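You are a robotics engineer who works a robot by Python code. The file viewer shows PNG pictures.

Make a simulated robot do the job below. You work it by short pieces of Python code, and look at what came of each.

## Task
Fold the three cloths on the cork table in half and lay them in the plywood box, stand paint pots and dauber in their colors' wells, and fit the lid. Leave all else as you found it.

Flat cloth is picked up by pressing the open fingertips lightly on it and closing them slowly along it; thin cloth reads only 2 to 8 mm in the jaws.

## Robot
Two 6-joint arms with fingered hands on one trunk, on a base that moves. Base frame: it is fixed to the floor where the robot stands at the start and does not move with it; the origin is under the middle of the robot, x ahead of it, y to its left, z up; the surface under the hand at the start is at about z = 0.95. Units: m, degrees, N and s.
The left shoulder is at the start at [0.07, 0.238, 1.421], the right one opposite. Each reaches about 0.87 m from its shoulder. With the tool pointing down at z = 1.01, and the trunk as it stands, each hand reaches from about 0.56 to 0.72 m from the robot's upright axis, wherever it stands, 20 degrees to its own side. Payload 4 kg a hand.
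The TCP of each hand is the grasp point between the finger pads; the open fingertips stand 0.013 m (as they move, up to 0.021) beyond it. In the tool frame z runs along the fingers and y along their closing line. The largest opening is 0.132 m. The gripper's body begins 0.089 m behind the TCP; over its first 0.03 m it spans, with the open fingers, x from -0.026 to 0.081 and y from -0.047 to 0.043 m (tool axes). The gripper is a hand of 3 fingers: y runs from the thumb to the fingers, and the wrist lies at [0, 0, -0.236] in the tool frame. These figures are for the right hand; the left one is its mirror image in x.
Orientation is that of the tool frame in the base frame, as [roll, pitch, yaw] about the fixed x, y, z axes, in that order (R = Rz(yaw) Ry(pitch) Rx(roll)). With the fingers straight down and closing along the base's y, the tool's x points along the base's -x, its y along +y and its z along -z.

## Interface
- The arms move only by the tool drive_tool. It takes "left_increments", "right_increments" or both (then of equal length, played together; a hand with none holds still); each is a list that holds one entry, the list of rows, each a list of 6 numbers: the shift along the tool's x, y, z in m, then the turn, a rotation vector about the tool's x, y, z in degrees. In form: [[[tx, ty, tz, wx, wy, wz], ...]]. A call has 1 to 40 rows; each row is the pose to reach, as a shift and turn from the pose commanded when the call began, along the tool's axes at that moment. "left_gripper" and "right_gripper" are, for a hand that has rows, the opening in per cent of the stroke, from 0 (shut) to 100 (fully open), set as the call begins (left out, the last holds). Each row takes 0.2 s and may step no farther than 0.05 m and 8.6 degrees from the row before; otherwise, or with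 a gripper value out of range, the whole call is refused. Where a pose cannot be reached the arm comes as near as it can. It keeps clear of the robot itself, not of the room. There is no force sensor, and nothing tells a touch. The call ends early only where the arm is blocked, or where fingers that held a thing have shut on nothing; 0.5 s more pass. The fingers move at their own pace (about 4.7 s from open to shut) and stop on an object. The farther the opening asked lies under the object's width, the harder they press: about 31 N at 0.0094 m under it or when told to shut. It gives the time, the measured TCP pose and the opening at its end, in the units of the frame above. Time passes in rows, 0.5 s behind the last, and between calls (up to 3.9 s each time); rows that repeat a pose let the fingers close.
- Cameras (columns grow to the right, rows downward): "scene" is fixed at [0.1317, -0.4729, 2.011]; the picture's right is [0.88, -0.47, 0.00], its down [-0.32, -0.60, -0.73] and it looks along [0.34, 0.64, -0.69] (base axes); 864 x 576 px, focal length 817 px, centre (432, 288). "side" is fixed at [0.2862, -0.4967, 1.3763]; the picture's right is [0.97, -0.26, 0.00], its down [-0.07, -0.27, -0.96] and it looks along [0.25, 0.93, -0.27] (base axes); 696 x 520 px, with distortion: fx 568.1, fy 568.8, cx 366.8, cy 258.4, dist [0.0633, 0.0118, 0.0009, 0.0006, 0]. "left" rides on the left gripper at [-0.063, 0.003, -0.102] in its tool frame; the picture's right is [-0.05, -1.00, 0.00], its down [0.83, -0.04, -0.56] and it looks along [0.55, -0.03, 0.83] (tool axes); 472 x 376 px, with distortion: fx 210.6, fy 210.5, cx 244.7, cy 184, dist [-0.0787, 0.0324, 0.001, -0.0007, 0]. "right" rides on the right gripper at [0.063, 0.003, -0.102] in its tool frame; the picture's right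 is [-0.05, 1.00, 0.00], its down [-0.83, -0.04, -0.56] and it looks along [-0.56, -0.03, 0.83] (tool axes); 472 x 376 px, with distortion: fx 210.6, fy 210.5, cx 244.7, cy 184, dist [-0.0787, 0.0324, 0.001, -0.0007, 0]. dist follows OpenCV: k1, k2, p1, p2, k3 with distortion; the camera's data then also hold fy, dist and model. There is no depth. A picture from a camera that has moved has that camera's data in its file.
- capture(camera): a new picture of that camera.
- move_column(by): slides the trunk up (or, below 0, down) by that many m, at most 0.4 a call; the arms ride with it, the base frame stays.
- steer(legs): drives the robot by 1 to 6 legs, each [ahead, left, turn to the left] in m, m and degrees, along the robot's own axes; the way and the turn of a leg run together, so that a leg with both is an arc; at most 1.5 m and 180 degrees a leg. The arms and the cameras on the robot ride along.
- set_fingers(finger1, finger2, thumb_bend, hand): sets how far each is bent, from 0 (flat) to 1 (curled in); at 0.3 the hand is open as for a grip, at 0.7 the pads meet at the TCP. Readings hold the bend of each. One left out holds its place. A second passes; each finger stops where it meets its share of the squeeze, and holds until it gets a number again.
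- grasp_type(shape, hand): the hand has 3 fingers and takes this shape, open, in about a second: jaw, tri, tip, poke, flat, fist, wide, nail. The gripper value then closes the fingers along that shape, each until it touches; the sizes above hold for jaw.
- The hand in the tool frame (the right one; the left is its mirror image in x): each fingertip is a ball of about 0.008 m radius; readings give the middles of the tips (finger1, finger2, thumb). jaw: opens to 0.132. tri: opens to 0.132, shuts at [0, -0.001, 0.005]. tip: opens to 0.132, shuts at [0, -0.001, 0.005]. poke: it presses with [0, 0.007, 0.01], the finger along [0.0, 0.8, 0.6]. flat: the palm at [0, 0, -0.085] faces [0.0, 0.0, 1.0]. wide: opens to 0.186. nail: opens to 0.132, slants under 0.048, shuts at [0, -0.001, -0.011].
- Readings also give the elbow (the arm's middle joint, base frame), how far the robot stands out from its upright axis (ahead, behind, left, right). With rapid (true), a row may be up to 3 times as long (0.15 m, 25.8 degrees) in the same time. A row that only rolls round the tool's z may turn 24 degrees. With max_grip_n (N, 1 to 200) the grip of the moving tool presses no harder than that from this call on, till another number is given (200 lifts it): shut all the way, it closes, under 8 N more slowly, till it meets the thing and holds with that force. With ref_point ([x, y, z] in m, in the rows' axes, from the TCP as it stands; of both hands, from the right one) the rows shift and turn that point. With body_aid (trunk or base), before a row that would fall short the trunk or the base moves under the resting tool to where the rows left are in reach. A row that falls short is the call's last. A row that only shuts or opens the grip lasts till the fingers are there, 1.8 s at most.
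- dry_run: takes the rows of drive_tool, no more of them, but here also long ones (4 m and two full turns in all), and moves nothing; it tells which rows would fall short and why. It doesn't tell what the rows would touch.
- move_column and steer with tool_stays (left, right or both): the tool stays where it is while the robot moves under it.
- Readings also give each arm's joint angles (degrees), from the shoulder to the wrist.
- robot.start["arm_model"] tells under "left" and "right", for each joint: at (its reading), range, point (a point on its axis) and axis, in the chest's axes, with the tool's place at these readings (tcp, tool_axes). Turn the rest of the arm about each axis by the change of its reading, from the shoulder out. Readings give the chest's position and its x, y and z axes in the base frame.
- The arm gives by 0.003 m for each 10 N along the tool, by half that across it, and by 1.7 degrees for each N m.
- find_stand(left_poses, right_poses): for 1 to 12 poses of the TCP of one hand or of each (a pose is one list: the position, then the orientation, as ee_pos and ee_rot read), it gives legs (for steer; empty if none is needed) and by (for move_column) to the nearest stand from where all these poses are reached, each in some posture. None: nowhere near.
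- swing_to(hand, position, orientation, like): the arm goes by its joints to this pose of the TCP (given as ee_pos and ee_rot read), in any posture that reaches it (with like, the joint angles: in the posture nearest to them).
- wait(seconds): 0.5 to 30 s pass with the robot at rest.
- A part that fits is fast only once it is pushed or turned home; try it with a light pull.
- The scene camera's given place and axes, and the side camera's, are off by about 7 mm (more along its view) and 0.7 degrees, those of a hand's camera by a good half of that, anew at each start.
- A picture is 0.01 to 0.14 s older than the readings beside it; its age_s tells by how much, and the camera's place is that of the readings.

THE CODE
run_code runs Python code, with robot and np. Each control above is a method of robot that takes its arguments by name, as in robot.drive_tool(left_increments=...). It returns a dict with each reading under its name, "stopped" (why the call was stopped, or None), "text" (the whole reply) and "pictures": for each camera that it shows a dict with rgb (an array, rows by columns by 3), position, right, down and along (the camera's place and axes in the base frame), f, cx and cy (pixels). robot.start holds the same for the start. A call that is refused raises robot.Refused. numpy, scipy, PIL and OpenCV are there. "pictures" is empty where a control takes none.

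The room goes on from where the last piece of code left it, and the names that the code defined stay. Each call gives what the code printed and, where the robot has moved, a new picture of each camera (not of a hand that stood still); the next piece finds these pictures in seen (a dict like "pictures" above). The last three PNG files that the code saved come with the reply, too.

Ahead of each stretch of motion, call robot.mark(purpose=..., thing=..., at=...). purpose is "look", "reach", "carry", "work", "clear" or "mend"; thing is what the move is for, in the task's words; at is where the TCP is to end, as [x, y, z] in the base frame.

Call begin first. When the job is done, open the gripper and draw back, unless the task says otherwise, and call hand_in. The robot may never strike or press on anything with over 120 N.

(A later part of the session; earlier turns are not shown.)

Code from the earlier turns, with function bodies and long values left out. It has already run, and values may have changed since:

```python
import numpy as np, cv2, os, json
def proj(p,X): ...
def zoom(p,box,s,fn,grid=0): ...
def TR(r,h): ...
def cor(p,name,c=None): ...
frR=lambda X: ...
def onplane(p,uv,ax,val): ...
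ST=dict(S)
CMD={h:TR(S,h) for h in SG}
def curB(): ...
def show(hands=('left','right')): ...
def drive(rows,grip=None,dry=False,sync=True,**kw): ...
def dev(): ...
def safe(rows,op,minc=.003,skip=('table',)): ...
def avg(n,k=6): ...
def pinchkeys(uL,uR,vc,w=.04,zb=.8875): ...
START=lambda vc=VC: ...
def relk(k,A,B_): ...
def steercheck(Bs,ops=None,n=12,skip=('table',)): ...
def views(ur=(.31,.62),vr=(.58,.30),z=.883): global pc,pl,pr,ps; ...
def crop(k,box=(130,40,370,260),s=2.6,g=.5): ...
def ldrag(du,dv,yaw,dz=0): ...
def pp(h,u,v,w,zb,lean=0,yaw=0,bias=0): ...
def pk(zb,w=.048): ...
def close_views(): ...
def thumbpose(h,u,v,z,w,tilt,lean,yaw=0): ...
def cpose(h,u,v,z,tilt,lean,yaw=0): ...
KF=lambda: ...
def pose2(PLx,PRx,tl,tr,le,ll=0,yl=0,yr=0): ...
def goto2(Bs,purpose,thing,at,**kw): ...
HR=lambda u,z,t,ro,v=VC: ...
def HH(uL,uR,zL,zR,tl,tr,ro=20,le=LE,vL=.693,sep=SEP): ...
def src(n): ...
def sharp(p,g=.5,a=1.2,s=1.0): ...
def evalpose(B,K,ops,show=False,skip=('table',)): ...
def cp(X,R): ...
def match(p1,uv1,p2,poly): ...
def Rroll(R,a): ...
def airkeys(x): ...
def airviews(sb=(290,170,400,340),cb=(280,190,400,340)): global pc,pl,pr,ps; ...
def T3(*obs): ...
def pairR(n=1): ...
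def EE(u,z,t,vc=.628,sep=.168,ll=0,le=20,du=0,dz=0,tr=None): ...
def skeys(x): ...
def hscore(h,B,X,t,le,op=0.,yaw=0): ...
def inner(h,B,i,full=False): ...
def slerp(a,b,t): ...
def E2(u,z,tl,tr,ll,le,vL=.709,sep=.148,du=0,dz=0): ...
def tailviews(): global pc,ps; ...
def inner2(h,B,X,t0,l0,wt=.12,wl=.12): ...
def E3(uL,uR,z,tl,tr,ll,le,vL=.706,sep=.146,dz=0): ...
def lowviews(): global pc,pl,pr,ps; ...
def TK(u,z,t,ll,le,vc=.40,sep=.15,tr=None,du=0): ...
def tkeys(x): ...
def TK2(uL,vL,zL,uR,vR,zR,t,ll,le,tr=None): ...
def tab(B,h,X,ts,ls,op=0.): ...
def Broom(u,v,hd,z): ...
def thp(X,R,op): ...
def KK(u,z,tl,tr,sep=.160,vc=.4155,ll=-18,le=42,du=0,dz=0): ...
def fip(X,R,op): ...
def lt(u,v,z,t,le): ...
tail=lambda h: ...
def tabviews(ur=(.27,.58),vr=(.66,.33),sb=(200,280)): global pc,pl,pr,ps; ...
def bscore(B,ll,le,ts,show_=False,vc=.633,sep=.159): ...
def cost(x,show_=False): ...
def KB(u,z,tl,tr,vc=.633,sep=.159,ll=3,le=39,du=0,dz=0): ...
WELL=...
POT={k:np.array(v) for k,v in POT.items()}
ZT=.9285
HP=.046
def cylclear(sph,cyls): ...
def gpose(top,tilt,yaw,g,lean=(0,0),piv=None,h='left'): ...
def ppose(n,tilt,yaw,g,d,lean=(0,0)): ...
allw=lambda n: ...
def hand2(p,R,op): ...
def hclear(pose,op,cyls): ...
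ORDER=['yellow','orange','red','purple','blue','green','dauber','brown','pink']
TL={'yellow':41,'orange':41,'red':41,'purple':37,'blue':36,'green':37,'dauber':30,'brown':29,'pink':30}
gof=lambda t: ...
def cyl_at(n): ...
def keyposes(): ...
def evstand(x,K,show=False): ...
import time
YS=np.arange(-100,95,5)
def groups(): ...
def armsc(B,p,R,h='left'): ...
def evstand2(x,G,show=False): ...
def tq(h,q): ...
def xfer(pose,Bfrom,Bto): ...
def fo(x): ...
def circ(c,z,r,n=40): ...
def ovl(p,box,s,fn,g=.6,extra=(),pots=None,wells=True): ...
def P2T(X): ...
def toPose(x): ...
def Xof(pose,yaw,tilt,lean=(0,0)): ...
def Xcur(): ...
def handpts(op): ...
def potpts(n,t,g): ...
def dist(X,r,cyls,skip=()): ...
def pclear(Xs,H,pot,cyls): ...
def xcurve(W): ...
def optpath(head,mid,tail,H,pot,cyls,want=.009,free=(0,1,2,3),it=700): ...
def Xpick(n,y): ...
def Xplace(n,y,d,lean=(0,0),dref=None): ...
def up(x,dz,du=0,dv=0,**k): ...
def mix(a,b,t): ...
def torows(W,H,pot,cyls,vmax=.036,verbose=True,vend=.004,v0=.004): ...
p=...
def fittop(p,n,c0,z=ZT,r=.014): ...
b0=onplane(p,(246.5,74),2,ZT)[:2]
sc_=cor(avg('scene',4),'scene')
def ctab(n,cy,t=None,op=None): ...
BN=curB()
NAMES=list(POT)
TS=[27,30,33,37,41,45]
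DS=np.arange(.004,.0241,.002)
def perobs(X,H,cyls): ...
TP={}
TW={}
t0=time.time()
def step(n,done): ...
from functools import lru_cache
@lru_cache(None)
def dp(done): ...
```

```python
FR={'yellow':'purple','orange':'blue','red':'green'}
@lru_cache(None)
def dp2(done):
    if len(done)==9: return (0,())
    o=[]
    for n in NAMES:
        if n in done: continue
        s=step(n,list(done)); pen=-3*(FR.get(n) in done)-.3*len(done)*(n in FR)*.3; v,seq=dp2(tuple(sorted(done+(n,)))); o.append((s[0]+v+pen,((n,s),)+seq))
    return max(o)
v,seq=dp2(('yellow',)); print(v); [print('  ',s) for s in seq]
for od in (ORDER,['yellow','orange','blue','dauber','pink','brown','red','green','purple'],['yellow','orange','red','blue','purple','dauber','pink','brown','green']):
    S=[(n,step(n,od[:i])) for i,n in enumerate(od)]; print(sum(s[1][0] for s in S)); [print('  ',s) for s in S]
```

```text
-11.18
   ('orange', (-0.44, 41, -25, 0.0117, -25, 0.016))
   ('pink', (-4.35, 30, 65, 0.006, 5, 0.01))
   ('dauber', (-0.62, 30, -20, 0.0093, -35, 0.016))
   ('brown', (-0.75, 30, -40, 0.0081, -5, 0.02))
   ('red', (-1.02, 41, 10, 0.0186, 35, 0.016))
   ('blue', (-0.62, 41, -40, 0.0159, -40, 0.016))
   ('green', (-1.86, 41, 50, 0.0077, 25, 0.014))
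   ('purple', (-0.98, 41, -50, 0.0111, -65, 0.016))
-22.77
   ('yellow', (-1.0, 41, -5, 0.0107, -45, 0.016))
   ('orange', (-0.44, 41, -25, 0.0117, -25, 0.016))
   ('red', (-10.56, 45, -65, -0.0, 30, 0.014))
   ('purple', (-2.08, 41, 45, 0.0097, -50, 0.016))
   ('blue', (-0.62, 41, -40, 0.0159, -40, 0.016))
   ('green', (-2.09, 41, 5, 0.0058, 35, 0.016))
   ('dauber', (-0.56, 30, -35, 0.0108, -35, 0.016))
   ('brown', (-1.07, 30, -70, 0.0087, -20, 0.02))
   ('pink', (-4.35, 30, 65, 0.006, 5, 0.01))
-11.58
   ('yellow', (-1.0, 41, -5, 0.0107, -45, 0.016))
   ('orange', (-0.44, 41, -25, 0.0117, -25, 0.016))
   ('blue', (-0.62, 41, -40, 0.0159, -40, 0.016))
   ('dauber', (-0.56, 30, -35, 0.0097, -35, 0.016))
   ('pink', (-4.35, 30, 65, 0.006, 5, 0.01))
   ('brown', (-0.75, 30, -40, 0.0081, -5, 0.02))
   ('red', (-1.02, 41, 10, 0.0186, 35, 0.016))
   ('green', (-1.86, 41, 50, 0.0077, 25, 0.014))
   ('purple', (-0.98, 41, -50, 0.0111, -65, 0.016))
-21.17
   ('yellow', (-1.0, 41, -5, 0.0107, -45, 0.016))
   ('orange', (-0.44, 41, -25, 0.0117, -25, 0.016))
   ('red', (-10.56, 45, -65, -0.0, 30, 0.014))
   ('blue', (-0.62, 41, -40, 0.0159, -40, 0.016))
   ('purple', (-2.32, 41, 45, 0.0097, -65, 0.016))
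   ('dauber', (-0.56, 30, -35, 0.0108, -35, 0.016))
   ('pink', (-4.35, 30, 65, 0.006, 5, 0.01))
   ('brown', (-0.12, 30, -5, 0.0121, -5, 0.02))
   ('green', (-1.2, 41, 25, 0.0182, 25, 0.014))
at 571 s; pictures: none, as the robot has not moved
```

```python
DONE=[]
def cyls_now(ex=None):
    c={}
    for m in NAMES:
        if m==ex: continue
        c[m+('W' if m in DONE else '')]=(WELL[m] if m in DONE else POT[m],.934 if m in DONE else ZT,.014 if m!='dauber' else .008)
        if m=='dauber' and m not in DONE: c['dbase']=(POT[m],.901,.0135)
    return c
def syncL(): CMD['left']=TR(ST,'left')
def hold(k=1): return {'left':[CMD['left']]*k}
syncL(); n='yellow'; xp=Xpick(n,-7); H=handpts(.035); x0=Xcur()
W=[x0,xp]; rows,c=torows(W,H,None,cyls_now(),verbose=2)
if c>.002 and safe(rows,.035,minc=.003,skip=()):
    robot.mark(purpose='reach',thing='yellow paint pot',at=[float(v) for v in toPose(xp)[0]])
    r=drive(rows,sync=False); dev()
    pa=cor(avg('left',4),'left')
    r=drive(hold(1),{'left':0},sync=False,max_grip_n=10); show(); dev()
    p=cor(avg('left',6),'left'); ovl(pa,(160,90,340,250),5,'z1.png'); ovl(p,(160,90,340,250),5,'z2.png')
    s=avg('side',4); zoom(s,(380,330,500,420),8,'z3.png')
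```

```text
3 rows; min 0.0039 yellow lagged 0.0039 yellow
    [0.6127 0.2868 0.9352] [-10.4  41.2   0.    0.1] 0.0061 yellow
    [0.6159 0.2865 0.9262] [-8.4 41.1  0.   0. ] 0.0039 yellow
    [0.618  0.2863 0.92  ] [-7. 41.  0.  0.] 0.0045 yellow
  rows 3 {'left': [(0.008, 'bright', 'finger', 2), (19.7, 2, array([ 15.,   9., 109.,  10., -82.,  91.]))]} between (0.336, 'sh', 'sh', 0)
   left meas-cmd mm [-0.4  0.6 -0.2] deg [-0.   0.3 -0.2] tips [[0.6334, 0.3093, 0.9232], [0.6154, 0.3123, 0.9079], [0.6176, 0.2613, 0.9167]]
   right meas-cmd mm [-0.   1.6  0.4] deg [0. 0. 0.] tips [[0.571, -0.2336, 1.0465], [0.5684, -0.2583, 1.0495], [0.555, -0.2491, 1.0143]]
t 573.1 stopped None base [-0.0184, 0.0629, -2.5] chest [-0.0185  0.0644 -2.2006  1.2495]
  left room [0.6174 0.2869 0.9199] z-axis [ 0.647 -0.081 -0.758] y-axis [ 0.124  0.992 -0.   ] open 0.0221 q [ 14.8   9.6 108.7  10.4 -82.4  90.9] tips [[-0.0116, 0.0187, 0.0049], [0.012, 0.0182, 0.0046], [-0.0003, -0.0202, 0.0038]]
  right room [ 0.5588 -0.2469  1.0333] z-axis [ 0.923 -0.113 -0.368] y-axis [0.376 0.063 0.924] open 0.0211 q [  4.2   6.7 127.6   0.7 -63.3   0.4] tips [[0.0129, 0.0177, 0.005], [-0.0121, 0.0179, 0.0044], [-0.0005, -0.0191, 0.0039]]
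   left meas-cmd mm [-0.6  0.6 -0.1] deg [ 0.   0.3 -0.1] tips [[0.6316, 0.304, 0.9237], [0.6136, 0.3057, 0.9086], [0.6175, 0.2665, 0.9172]]
   right meas-cmd mm [0.1 1.6 0.4] deg [-0.  -0.   0.1] tips [[0.5711, -0.2336, 1.0465], [0.5686, -0.2583, 1.0495], [0.5551, -0.2491, 1.0143]]
at 573 s; pictures: scene, left, side, z1.png, z2.png, z3.png
```

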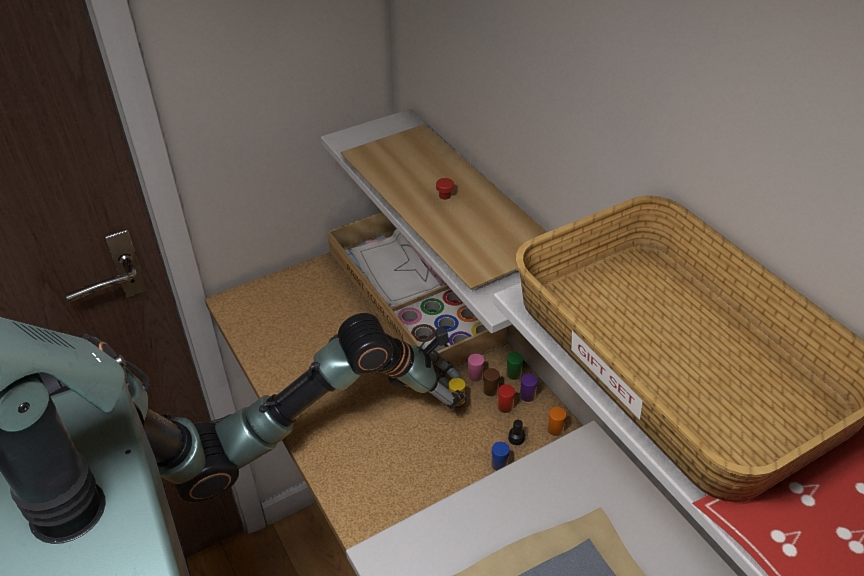

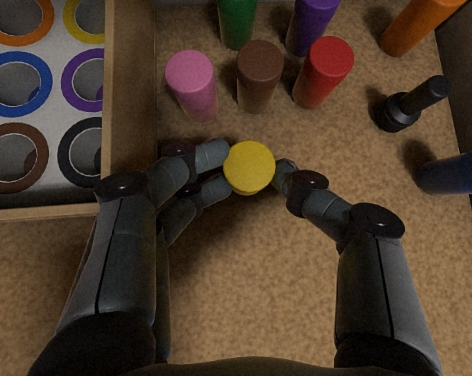

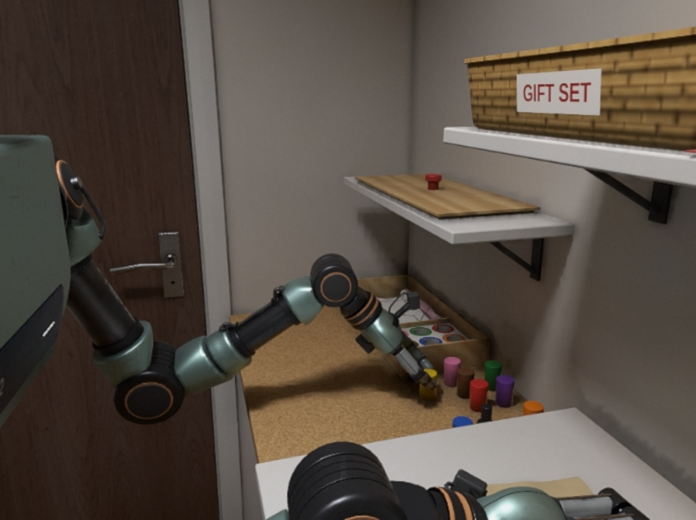

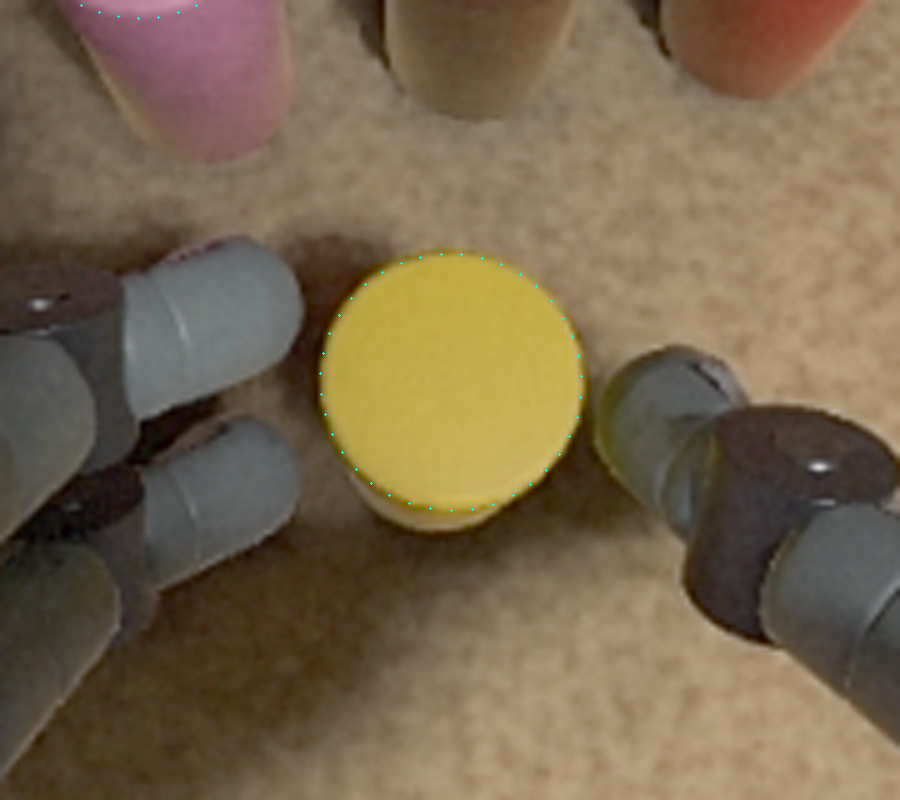

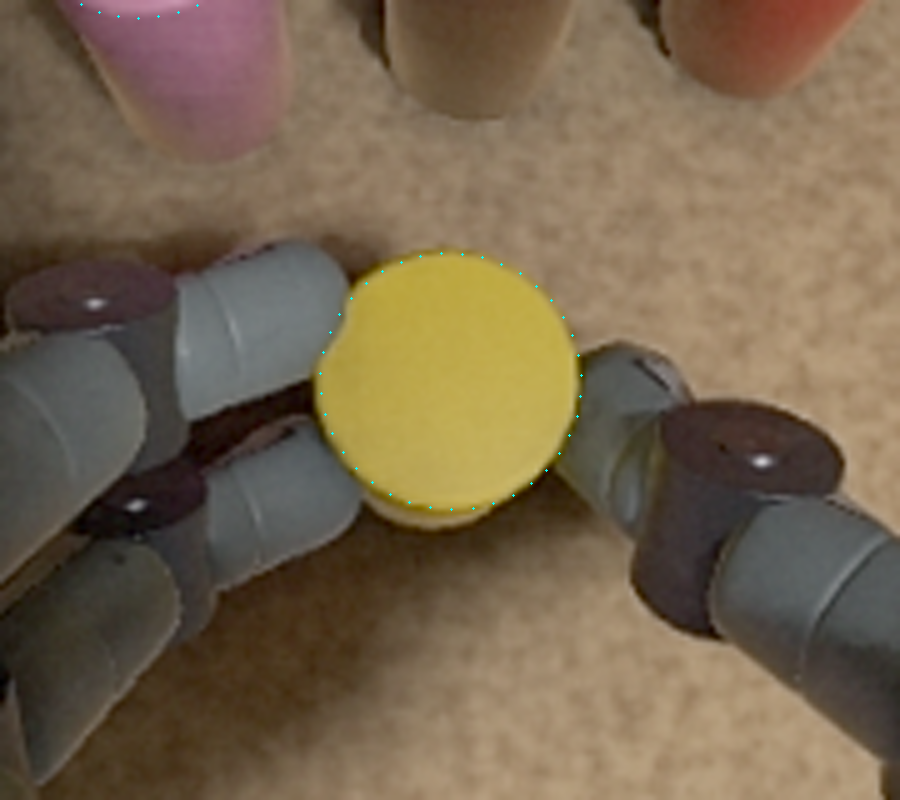

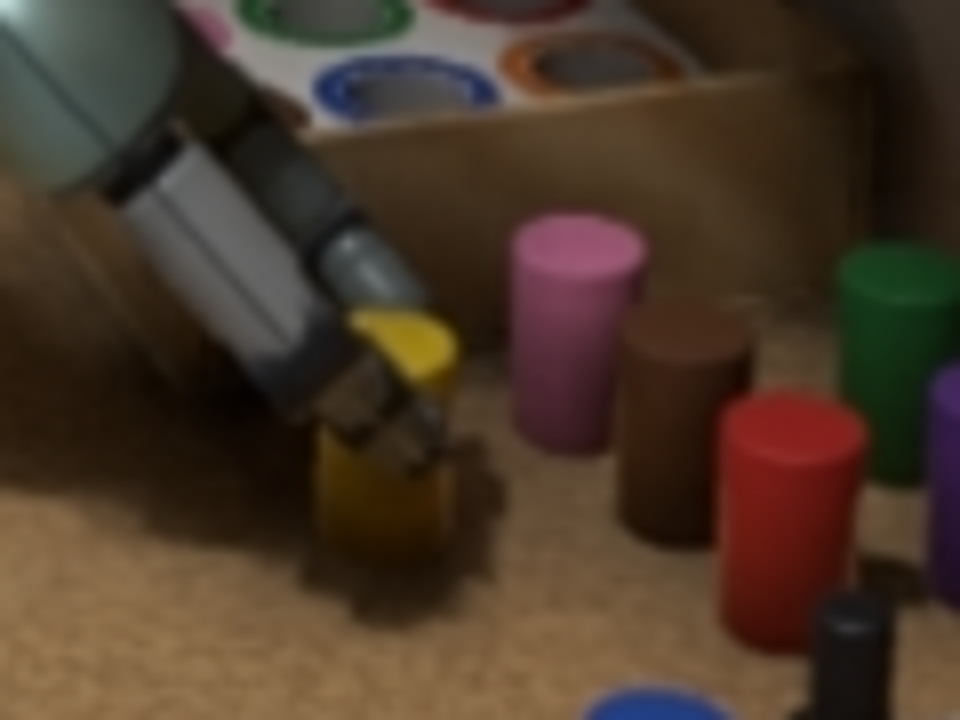

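```python
def plan_carry(n,y,d,lean,mids=None,op=.023,it=1500,verbose=2,gap=.003,want=.008):
    t=TL[n]; H=handpts(op); pot=potpts(n,t,gof(t)); cy=cyls_now(n); x0=Xcur(); xe=Xplace(n,y,-gap,lean,d)
    zc=.9445+.008+HP-gof(t)+.0045*np.cos(np.radians(t))
    if mids is None:
        uc=min(x0[0],.685); uw=min(xe[0],.685)
        m1=up(x0,0); m1[:3]=[uc,x0[1],zc-.025]
        m2=mix(x0,xe,.4); m2[:3]=[min(uc,uw),.345,zc]
        m3=mix(x0,xe,.8); m3[:3]=[uw,xe[1],zc-.008]
        mids=[m1,m2,m3]
    W=optpath([x0,up(x0,.008)],mids,[xe],H,pot,cy,want=want,it=it)
    rows,c=torows(W,H,pot,cy,verbose=verbose); return W,rows,c
syncL(); t0=time.time()
W,rows,c=plan_carry('yellow',-47.2,.016,(-5.9,2)); print(time.time()-t0); print(safe(rows,.023,minc=-1,skip=()))
```

```text
14 rows; min 0.0016 pot:plate lagged 0.0018 pot:plate
    [0.6174 0.2869 0.9283] [-7.1 40.7  0.   0. ] 0.0124 bfront
    [0.6201 0.2938 0.9437] [-8.7 40.7  0.   0. ] 0.0116 bfront
    [0.6246 0.3049 0.9589] [-11.2  40.7  -0.    0. ] 0.0133 bright
    [0.63   0.3202 0.9747] [-14.6  40.7  -0.4   0.1] 0.0148 bright
    [0.6347 0.3334 0.9859] [-17.7  40.7  -0.9   0.3] 0.0083 pot:bright
    [0.6399 0.3468 0.995 ] [-20.9  40.8  -1.6   0.5] 0.0143 pot:bright
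    [0.6498 0.3661 0.9998] [-26.1  40.8  -2.6   0.9] 0.0191 pot:bright
    [0.6617 0.3848 0.9875] [-31.2  40.9  -3.9   1.3] 0.0159 pot:bright
    [0.6759 0.3912 0.9745] [-35.9  40.9  -4.8   1.6] 0.0128 shelf
    [0.69  0.391 0.967] [-39.3  41.   -5.3   1.8] 0.008 shelf
    [0.7037 0.3901 0.9611] [-42.1  41.   -5.6   1.9] 0.0098 shelf
    [0.7181 0.3884 0.9558] [-44.7  41.   -5.8   2. ] 0.0067 pot:plate
    [0.7275 0.3868 0.9526] [-46.3  41.   -5.9   2. ] 0.0035 pot:plate
    [0.7334 0.3855 0.9507] [-47.2  41.   -5.9   2. ] 0.0016 pot:plate
5.706195592880249
  rows 14 {'left': [(0.0044, 'bright', 'tip', 13), (20.1, 0, array([ 15.,  10., 109.,  10., -84.,  91.]))]} between (0.336, 'sh', 'sh', 0)
True
at 573 s; pictures: scene, side
```

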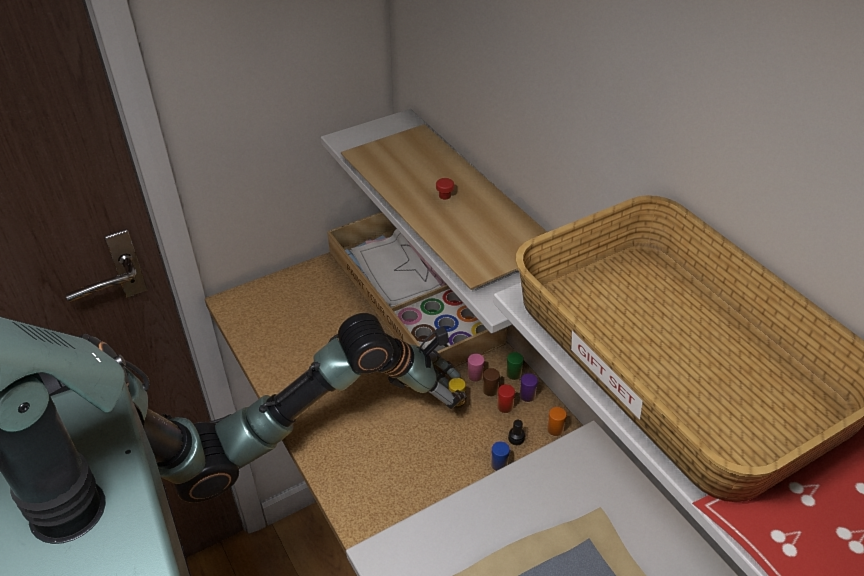

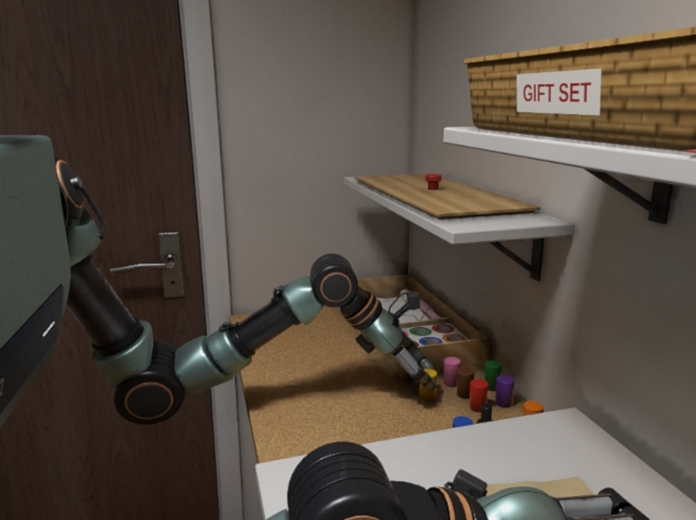

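```python
n='yellow'; t=TL[n]; H=handpts(.023); pot=potpts(n,t,gof(t)); cy=cyls_now(n)
f=xcurve(W); T=np.linspace(0,1,400); X=f(T); k=np.argmax(X[:,0]>.707); Wc=list(X[:k+1][np.linspace(0,k,14).astype(int)])
rows,c=torows(Wc,H,pot,cy,verbose=1)
if c>.005 and safe(rows,.023,minc=.003,skip=()):
    robot.mark(purpose='carry',thing='yellow paint pot',at=[float(v) for v in toPose(Xplace(n,-47.2,.016,(-5.9,2)))[0]])
    r=drive(rows,sync=False); show(); dev()
def heldcirc(n):
    t=TL[n]; p_,R_=TR(ST,'left'); R0=P2T(np.r_[0,0,0,0,t,0,0])[1][0]; a=np.linspace(0,2*np.pi,40); o=[]
    for d,r in (((0,.014),(HP,.012)) if n!='dauber' else ((0,.007),(HP,.013))):
        X=np.c_[r*np.cos(a),r*np.sin(a),np.full(40,gof(t)-d)]@R0+np.array([0,.0006,.0045]); o.append(p_+X@R_.T)
    return o
p=cor(avg('left',8),'left'); ovl(p,(140,50,360,250),4,'z1.png',extra=heldcirc(n),pots=[])
s=cor(avg('side',6),'side'); ovl(s,(390,280,510,370),8,'z2.png',extra=heldcirc(n),pots=[],wells=False)
s=cor(avg('scene',4),'scene'); ovl(s,(410,280,530,370),8,'z3.png',extra=heldcirc(n),pots=[],wells=False)
```

```text
12 rows; min 0.0079 shelf lagged 0.0073 shelf
  rows 12 {'left': [(0.0107, 'bfront', 'finger', 1), (20.2, 0, array([ 15.,  10., 109.,  10., -84.,  91.]))]} between (0.336, 'sh', 'sh', 0)
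t 575.9 stopped None base [-0.0184, 0.0629, -2.5] chest [-0.0176  0.0649 -2.1949  1.2495]
  left room [0.7073 0.3898 0.9603] z-axis [ 0.552 -0.471 -0.689] y-axis [0.676 0.736 0.038] open 0.0221 q [ 36.7  32.   69.3  60.  -75.5  40.9] tips [[-0.0116, 0.0187, 0.0049], [0.0121, 0.0169, 0.0052], [-0.0003, -0.0202, 0.0038]]
  right room [ 0.5591 -0.2463  1.0333] z-axis [ 0.923 -0.113 -0.368] y-axis [0.376 0.063 0.924] open 0.0211 q [  4.1   6.7 127.7   0.7 -63.4   0.4] tips [[0.0129, 0.0177, 0.005], [-0.0121, 0.0179, 0.0044], [-0.0005, -0.0191, 0.0039]]
   left meas-cmd mm [0.3 0.  0.5] deg [-0.2  0.1  0. ] tips [[0.7284, 0.3956, 0.966], [0.7157, 0.4057, 0.9486], [0.6959, 0.373, 0.9571]]
   right meas-cmd mm [0.4 2.2 0.4] deg [-0.  -0.   0.1] tips [[0.5714, -0.233, 1.0465], [0.5689, -0.2577, 1.0495], [0.5554, -0.2485, 1.0143]]
at 576 s; pictures: scene, left, side, z1.png, z2.png, z3.png
```

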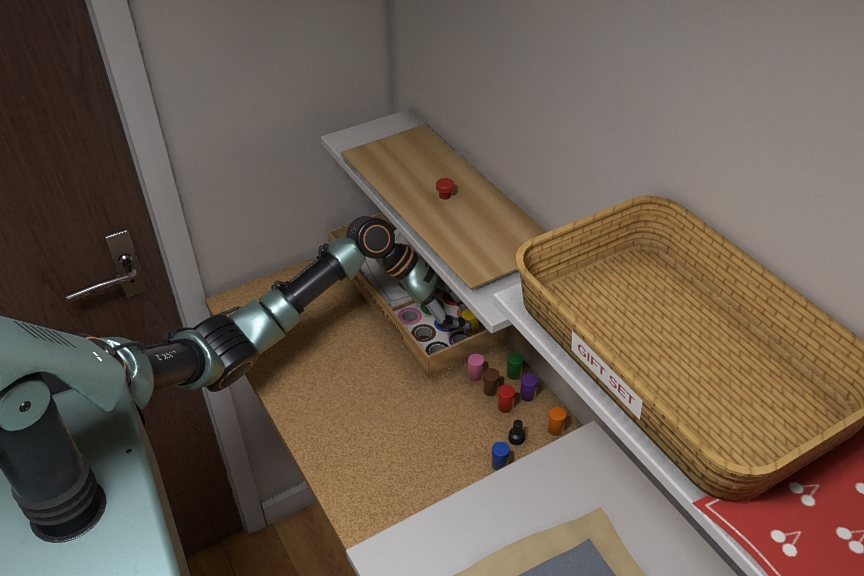

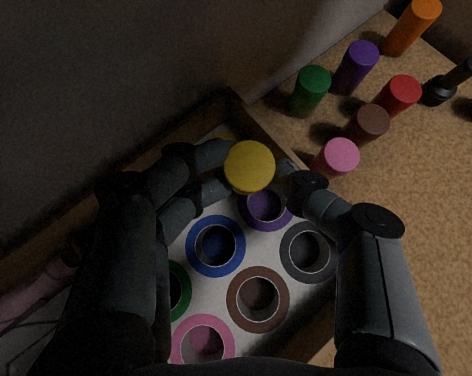

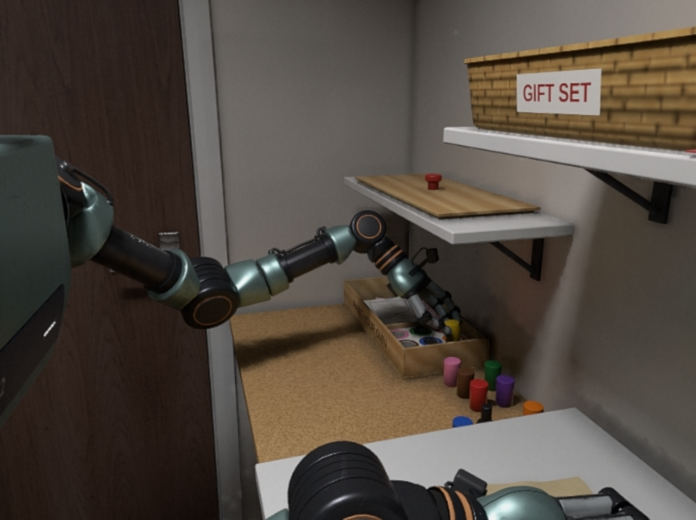

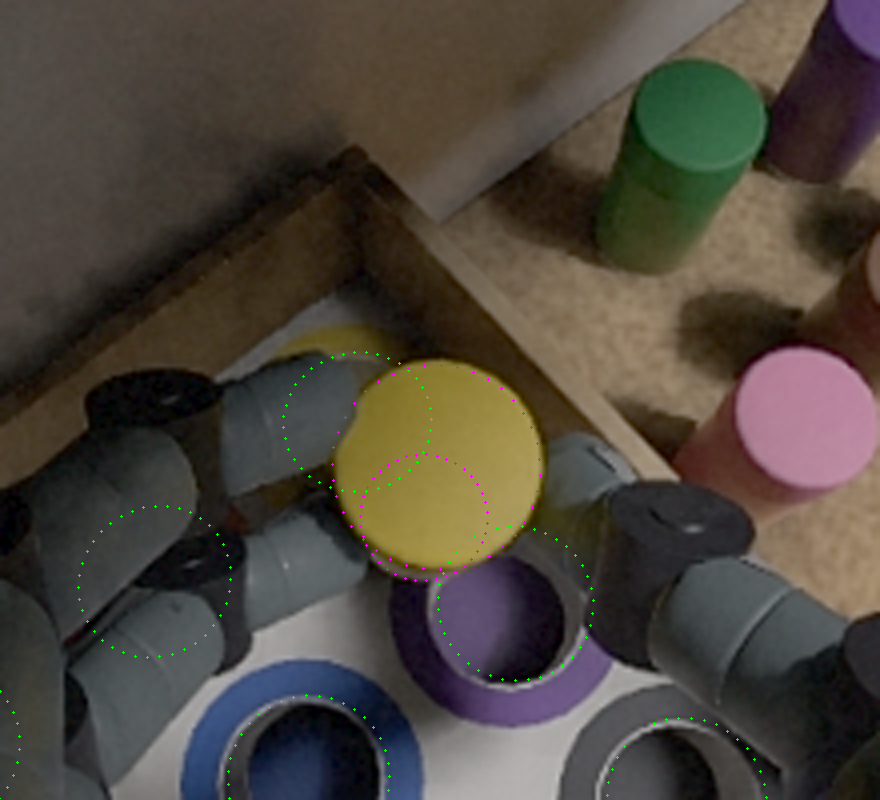

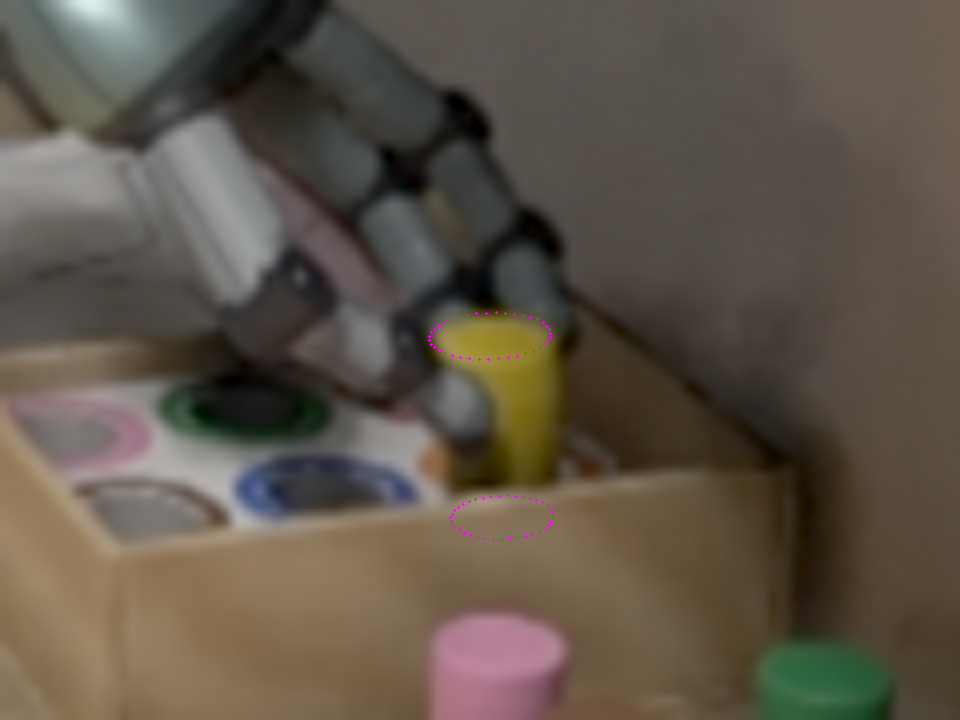

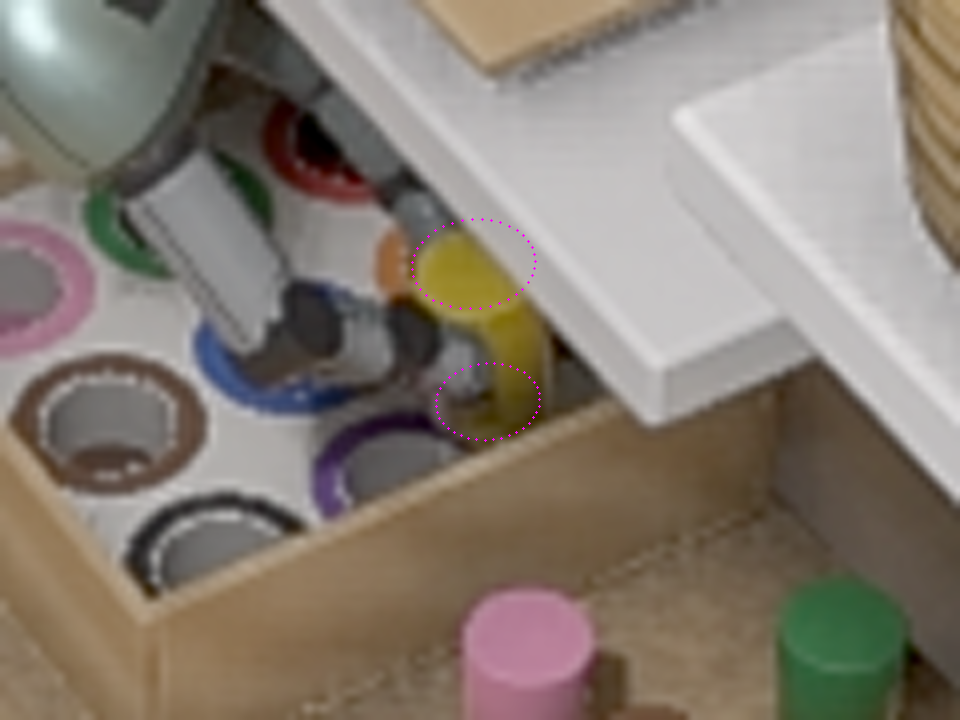

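```python
from scipy.ndimage import map_coordinates
def fitwell(p,n,rng=.003):
    im=np.log(cv2.GaussianBlur(p['rgb'].astype(np.float32),(0,0),.6)+8); r=.0225
    def smp(c,rr):
        a=proj(p,circ(c,.9108,rr,60)); return np.array([map_coordinates(im[...,k],[a[:,1],a[:,0]],order=1,mode='nearest') for k in range(3)])
    def sc(c,r): return np.sqrt(np.maximum(0,(smp(c,r+.0008)-smp(c,r-.0008)).sum(0))).mean()
    G=[(sc(WELL[n]+[a,b],r),a,b,r) for a in np.arange(-rng,rng+1e-6,.0005) for b in np.arange(-rng,rng+1e-6,.0005) for r in(.022,.0225,.023,.0235)]
    s,a,b,r=max(G); return round(a*1000,1),round(b*1000,1),r,round(float(s),2)
for m in ('blue','brown','dauber','purple','pink'): print(m,fitwell(p,m))
for m in NAMES:
    if m not in('yellow','blue'): print(m,((fittop(p,m,POT[m],r=.014 if m!='dauber' else .007)[0]-POT[m])*1000).round(1))
ovl(p,(160,190,350,376),5,'z1.png',pots=[])
```

```text
blue (np.float64(0.0), np.float64(1.5), 0.023, 1.44)
brown (np.float64(0.0), np.float64(1.5), 0.0235, 1.43)
dauber (np.float64(0.0), np.float64(2.0), 0.0235, 1.0)
purple (np.float64(0.5), np.float64(2.0), 0.0235, 0.69)
pink (np.float64(0.5), np.float64(0.5), 0.023, 0.43)
pink [2.  1.5]
green [0.5 1.5]
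brown [1.5 1.5]
red [1. 1.]
purple [1.  1.5]
orange [0.  0.5]
dauber [0.5 1. ]
at 576 s; pictures: z1.png
```

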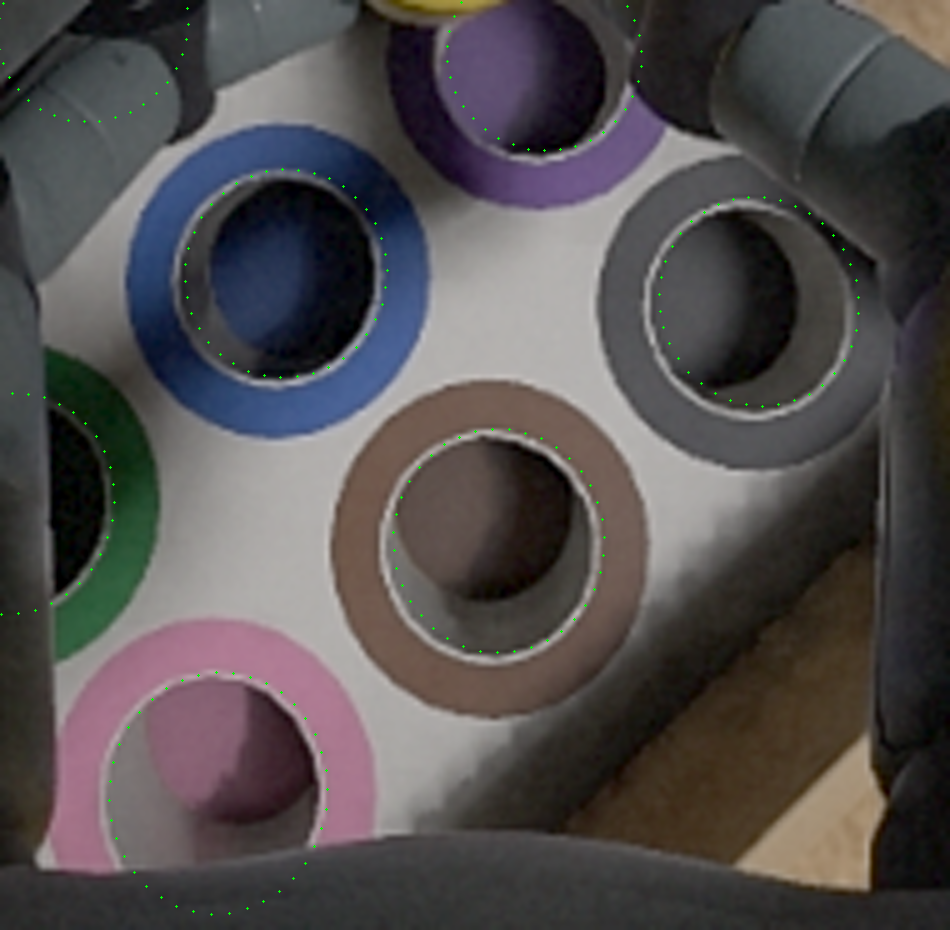

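```python
def shift(rows,off): return {'left':[(p_+frR(np.r_[off[:2],0 if len(off)<3 else off[2]]),R_) for p_,R_ in rows['left']]}
def insert(n,y,d,lean,off,go=True,op=.023,rel=.0275,via=None):
    syncL(); t=TL[n]; H=handpts(op); pot=potpts(n,t,gof(t)); cy=cyls_now(n); x0=Xcur(); x0[:2]-=off
    xe=Xplace(n,y,d,lean,d); x1=Xplace(n,y,-.003,lean,d); x2=Xplace(n,y,.004,lean,d)
    W=[x0]+(via or [])+([x1] if np.linalg.norm(x0[:3]-x1[:3])>.004 else [])+[x2,xe]
    rows,c=torows(W,H,None,cy,verbose=2,vmax=.012,vend=.003); rows=shift(rows,off)
    print('open',pclear(xe,handpts(rel),None,cy))
    if go and c>.001 and safe(rows,op,minc=-.004,skip=()):
        robot.mark(purpose='carry',thing=NM(n),at=[float(v) for v in rows['left'][-1][0]])
        r=drive(rows,sync=False); dev(); return r
NM=lambda n:'dauber' if n=='dauber' else n+' paint pot'
r=insert('yellow',-47.2,.016,(-5.9,2),np.array([.0003,.0016]))
p=cor(avg('left',8),'left'); ovl(p,(140,50,360,270),4,'z1.png',extra=heldcirc(n),pots=[]); show()
s=cor(avg('side',6),'side'); ovl(s,(390,280,510,370),8,'z2.png',extra=heldcirc(n),pots=[],wells=False)
```

```text
6 rows; min 0.0021 plate lagged 0.0024 plate
    [0.714  0.3876 0.9593] [-43.8  45.   -2.7  -0.6] 0.0102 bright
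    [0.7239 0.3866 0.9569] [-45.6  42.9  -4.4   0.8] 0.0082 bright
    [0.7326 0.3857 0.9522] [-47.1  41.1  -5.8   1.9] 0.0053 bright
    [0.734  0.3853 0.9443] [-47.2  41.   -5.9   2. ] 0.004 bright
    [0.7348 0.3851 0.9369] [-47.2  41.   -5.9   2. ] 0.0037 bright
    [0.7353 0.3849 0.9318] [-47.2  41.   -5.9   2. ] 0.0021 plate
open (array([0.002]), ['bback'])
  rows 6 {'left': [(0.0011, 'plate', 'tip', 5), (38.7, 1, array([ 42.,  30.,  61.,  59., -76.,  34.]))]} between (0.336, 'sh', 'sh', 0)
   left meas-cmd mm [0.4 0.5 0.4] deg [0.4 0.  0.1] tips [[0.7574, 0.3911, 0.9382], [0.7457, 0.4024, 0.9208], [0.7234, 0.3712, 0.9287]]
   right meas-cmd mm [0.1 2.2 0.5] deg [-0.1  0.   0.1] tips [[0.5711, -0.2329, 1.0466], [0.5686, -0.2577, 1.0496], [0.5551, -0.2485, 1.0144]]
t 577.3 stopped None base [-0.0184, 0.0629, -2.5] chest [-0.0178  0.065  -2.2006  1.2495]
  left room [0.7361 0.387  0.9322] z-axis [ 0.52  -0.501 -0.691] y-axis [0.73  0.681 0.056] open 0.0221 q [ 45.3  27.8  51.7  58.3 -73.9  26.8] tips [[-0.0116, 0.0187, 0.0049], [0.0121, 0.0169, 0.0052], [-0.0003, -0.0202, 0.0038]]
  right room [ 0.5588 -0.2463  1.0334] z-axis [ 0.923 -0.114 -0.368] y-axis [0.376 0.065 0.924] open 0.0211 q [  4.1   6.8 127.7   0.7 -63.4   0.4] tips [[0.0129, 0.0177, 0.005], [-0.0121, 0.0179, 0.0044], [-0.0005, -0.0191, 0.0039]]
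at 577 s; pictures: scene, left, side, z1.png, z2.png
```

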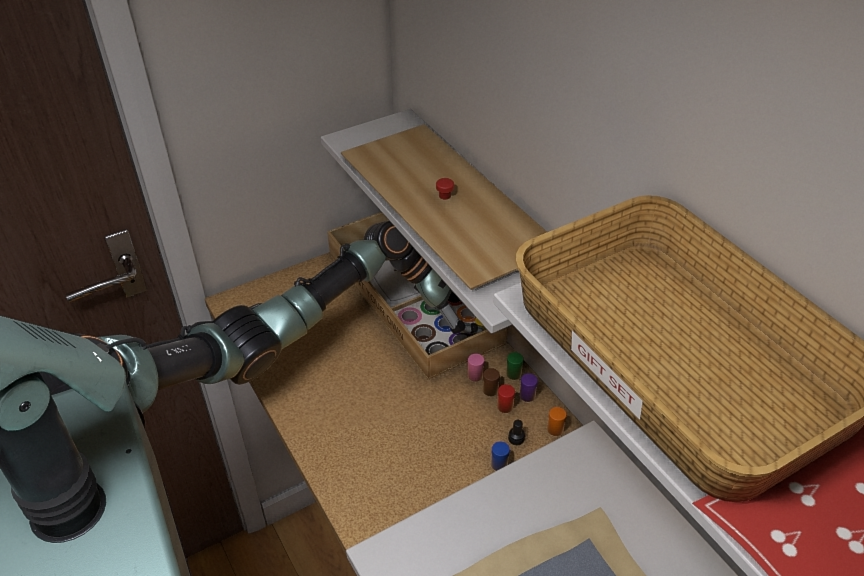

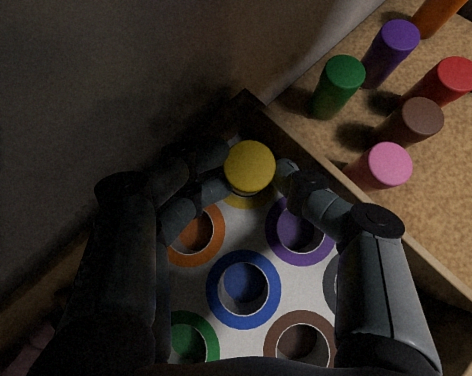

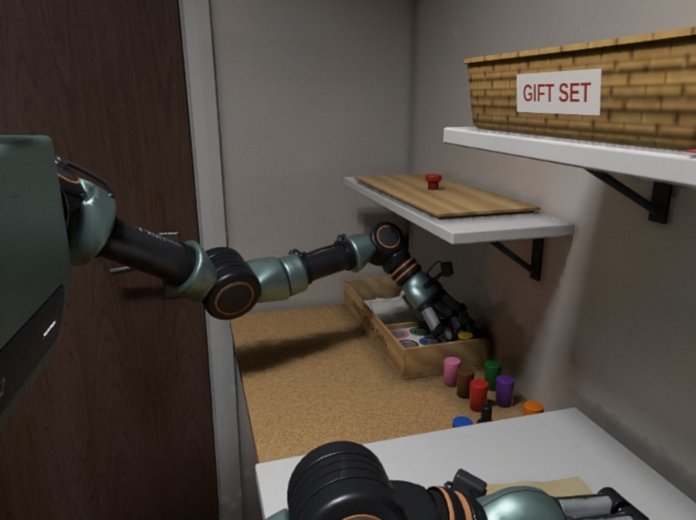

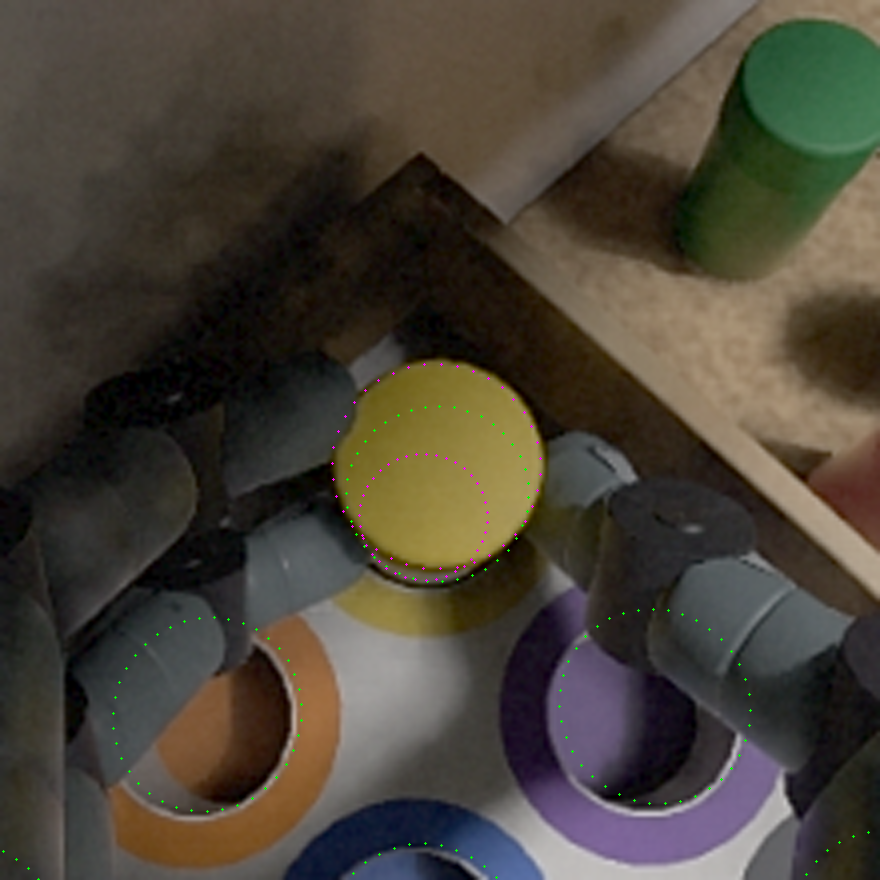

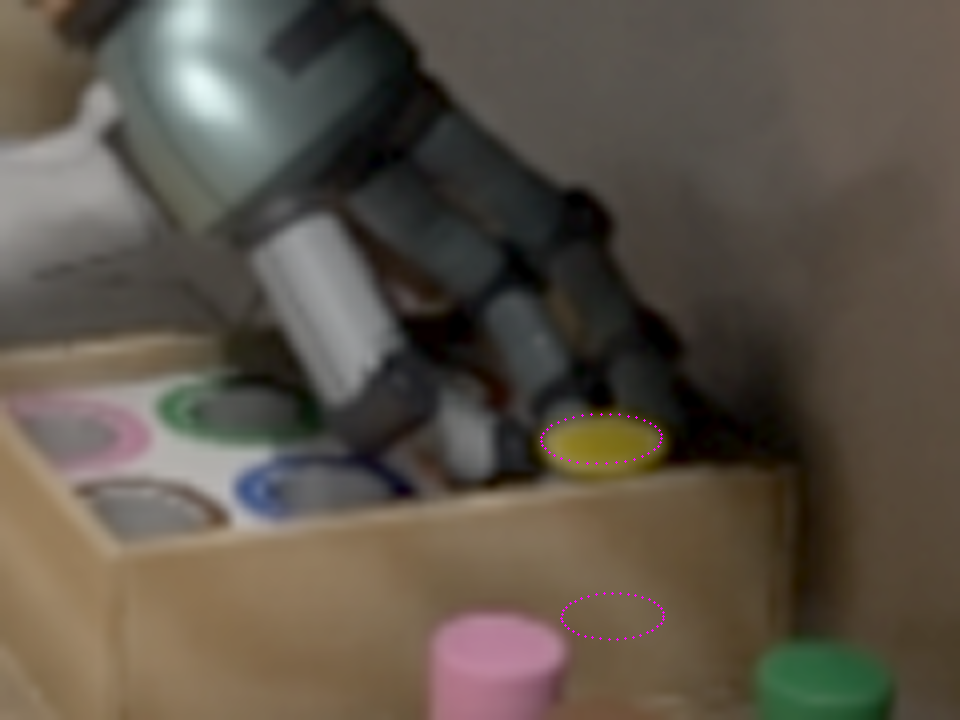

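```python
robot.mark(purpose='clear',thing=NM('yellow'),at=[float(v) for v in toPose(up(Xcur(),.03,-.02))[0]])
r=drive(hold(1),{'left':.028},sync=False); show(); DONE.append('yellow')
p=cor(avg('left',8),'left'); ovl(p,(140,50,360,270),4,'z1.png',extra=[circ(WELL['yellow']+[.0003,.0018],.933,.014)],pots=[])
s=cor(avg('side',6),'side'); ovl(s,(390,280,510,370),8,'z2.png',extra=[circ(WELL['yellow'],.933,.014)],pots=[],wells=False)
```

```text
t 578.1 stopped None base [-0.0184, 0.0629, -2.5] chest [-0.0178  0.065  -2.2006  1.2496]
  left room [0.7362 0.387  0.9319] z-axis [ 0.52  -0.501 -0.691] y-axis [0.73  0.681 0.056] open 0.0263 q [ 45.2  27.8  51.7  58.3 -73.8  26.9] tips [[-0.0123, 0.0207, 0.0043], [0.0122, 0.0198, 0.0046], [-0.0003, -0.0227, 0.0042]]
  right room [ 0.5588 -0.2464  1.0335] z-axis [ 0.923 -0.116 -0.368] y-axis [0.376 0.064 0.924] open 0.0211 q [  4.1   6.8 127.7   0.7 -63.4   0.4] tips [[0.0129, 0.0177, 0.005], [-0.0121, 0.0179, 0.0044], [-0.0005, -0.0191, 0.0039]]
at 578 s; pictures: scene, left, side, z1.png, z2.png
```

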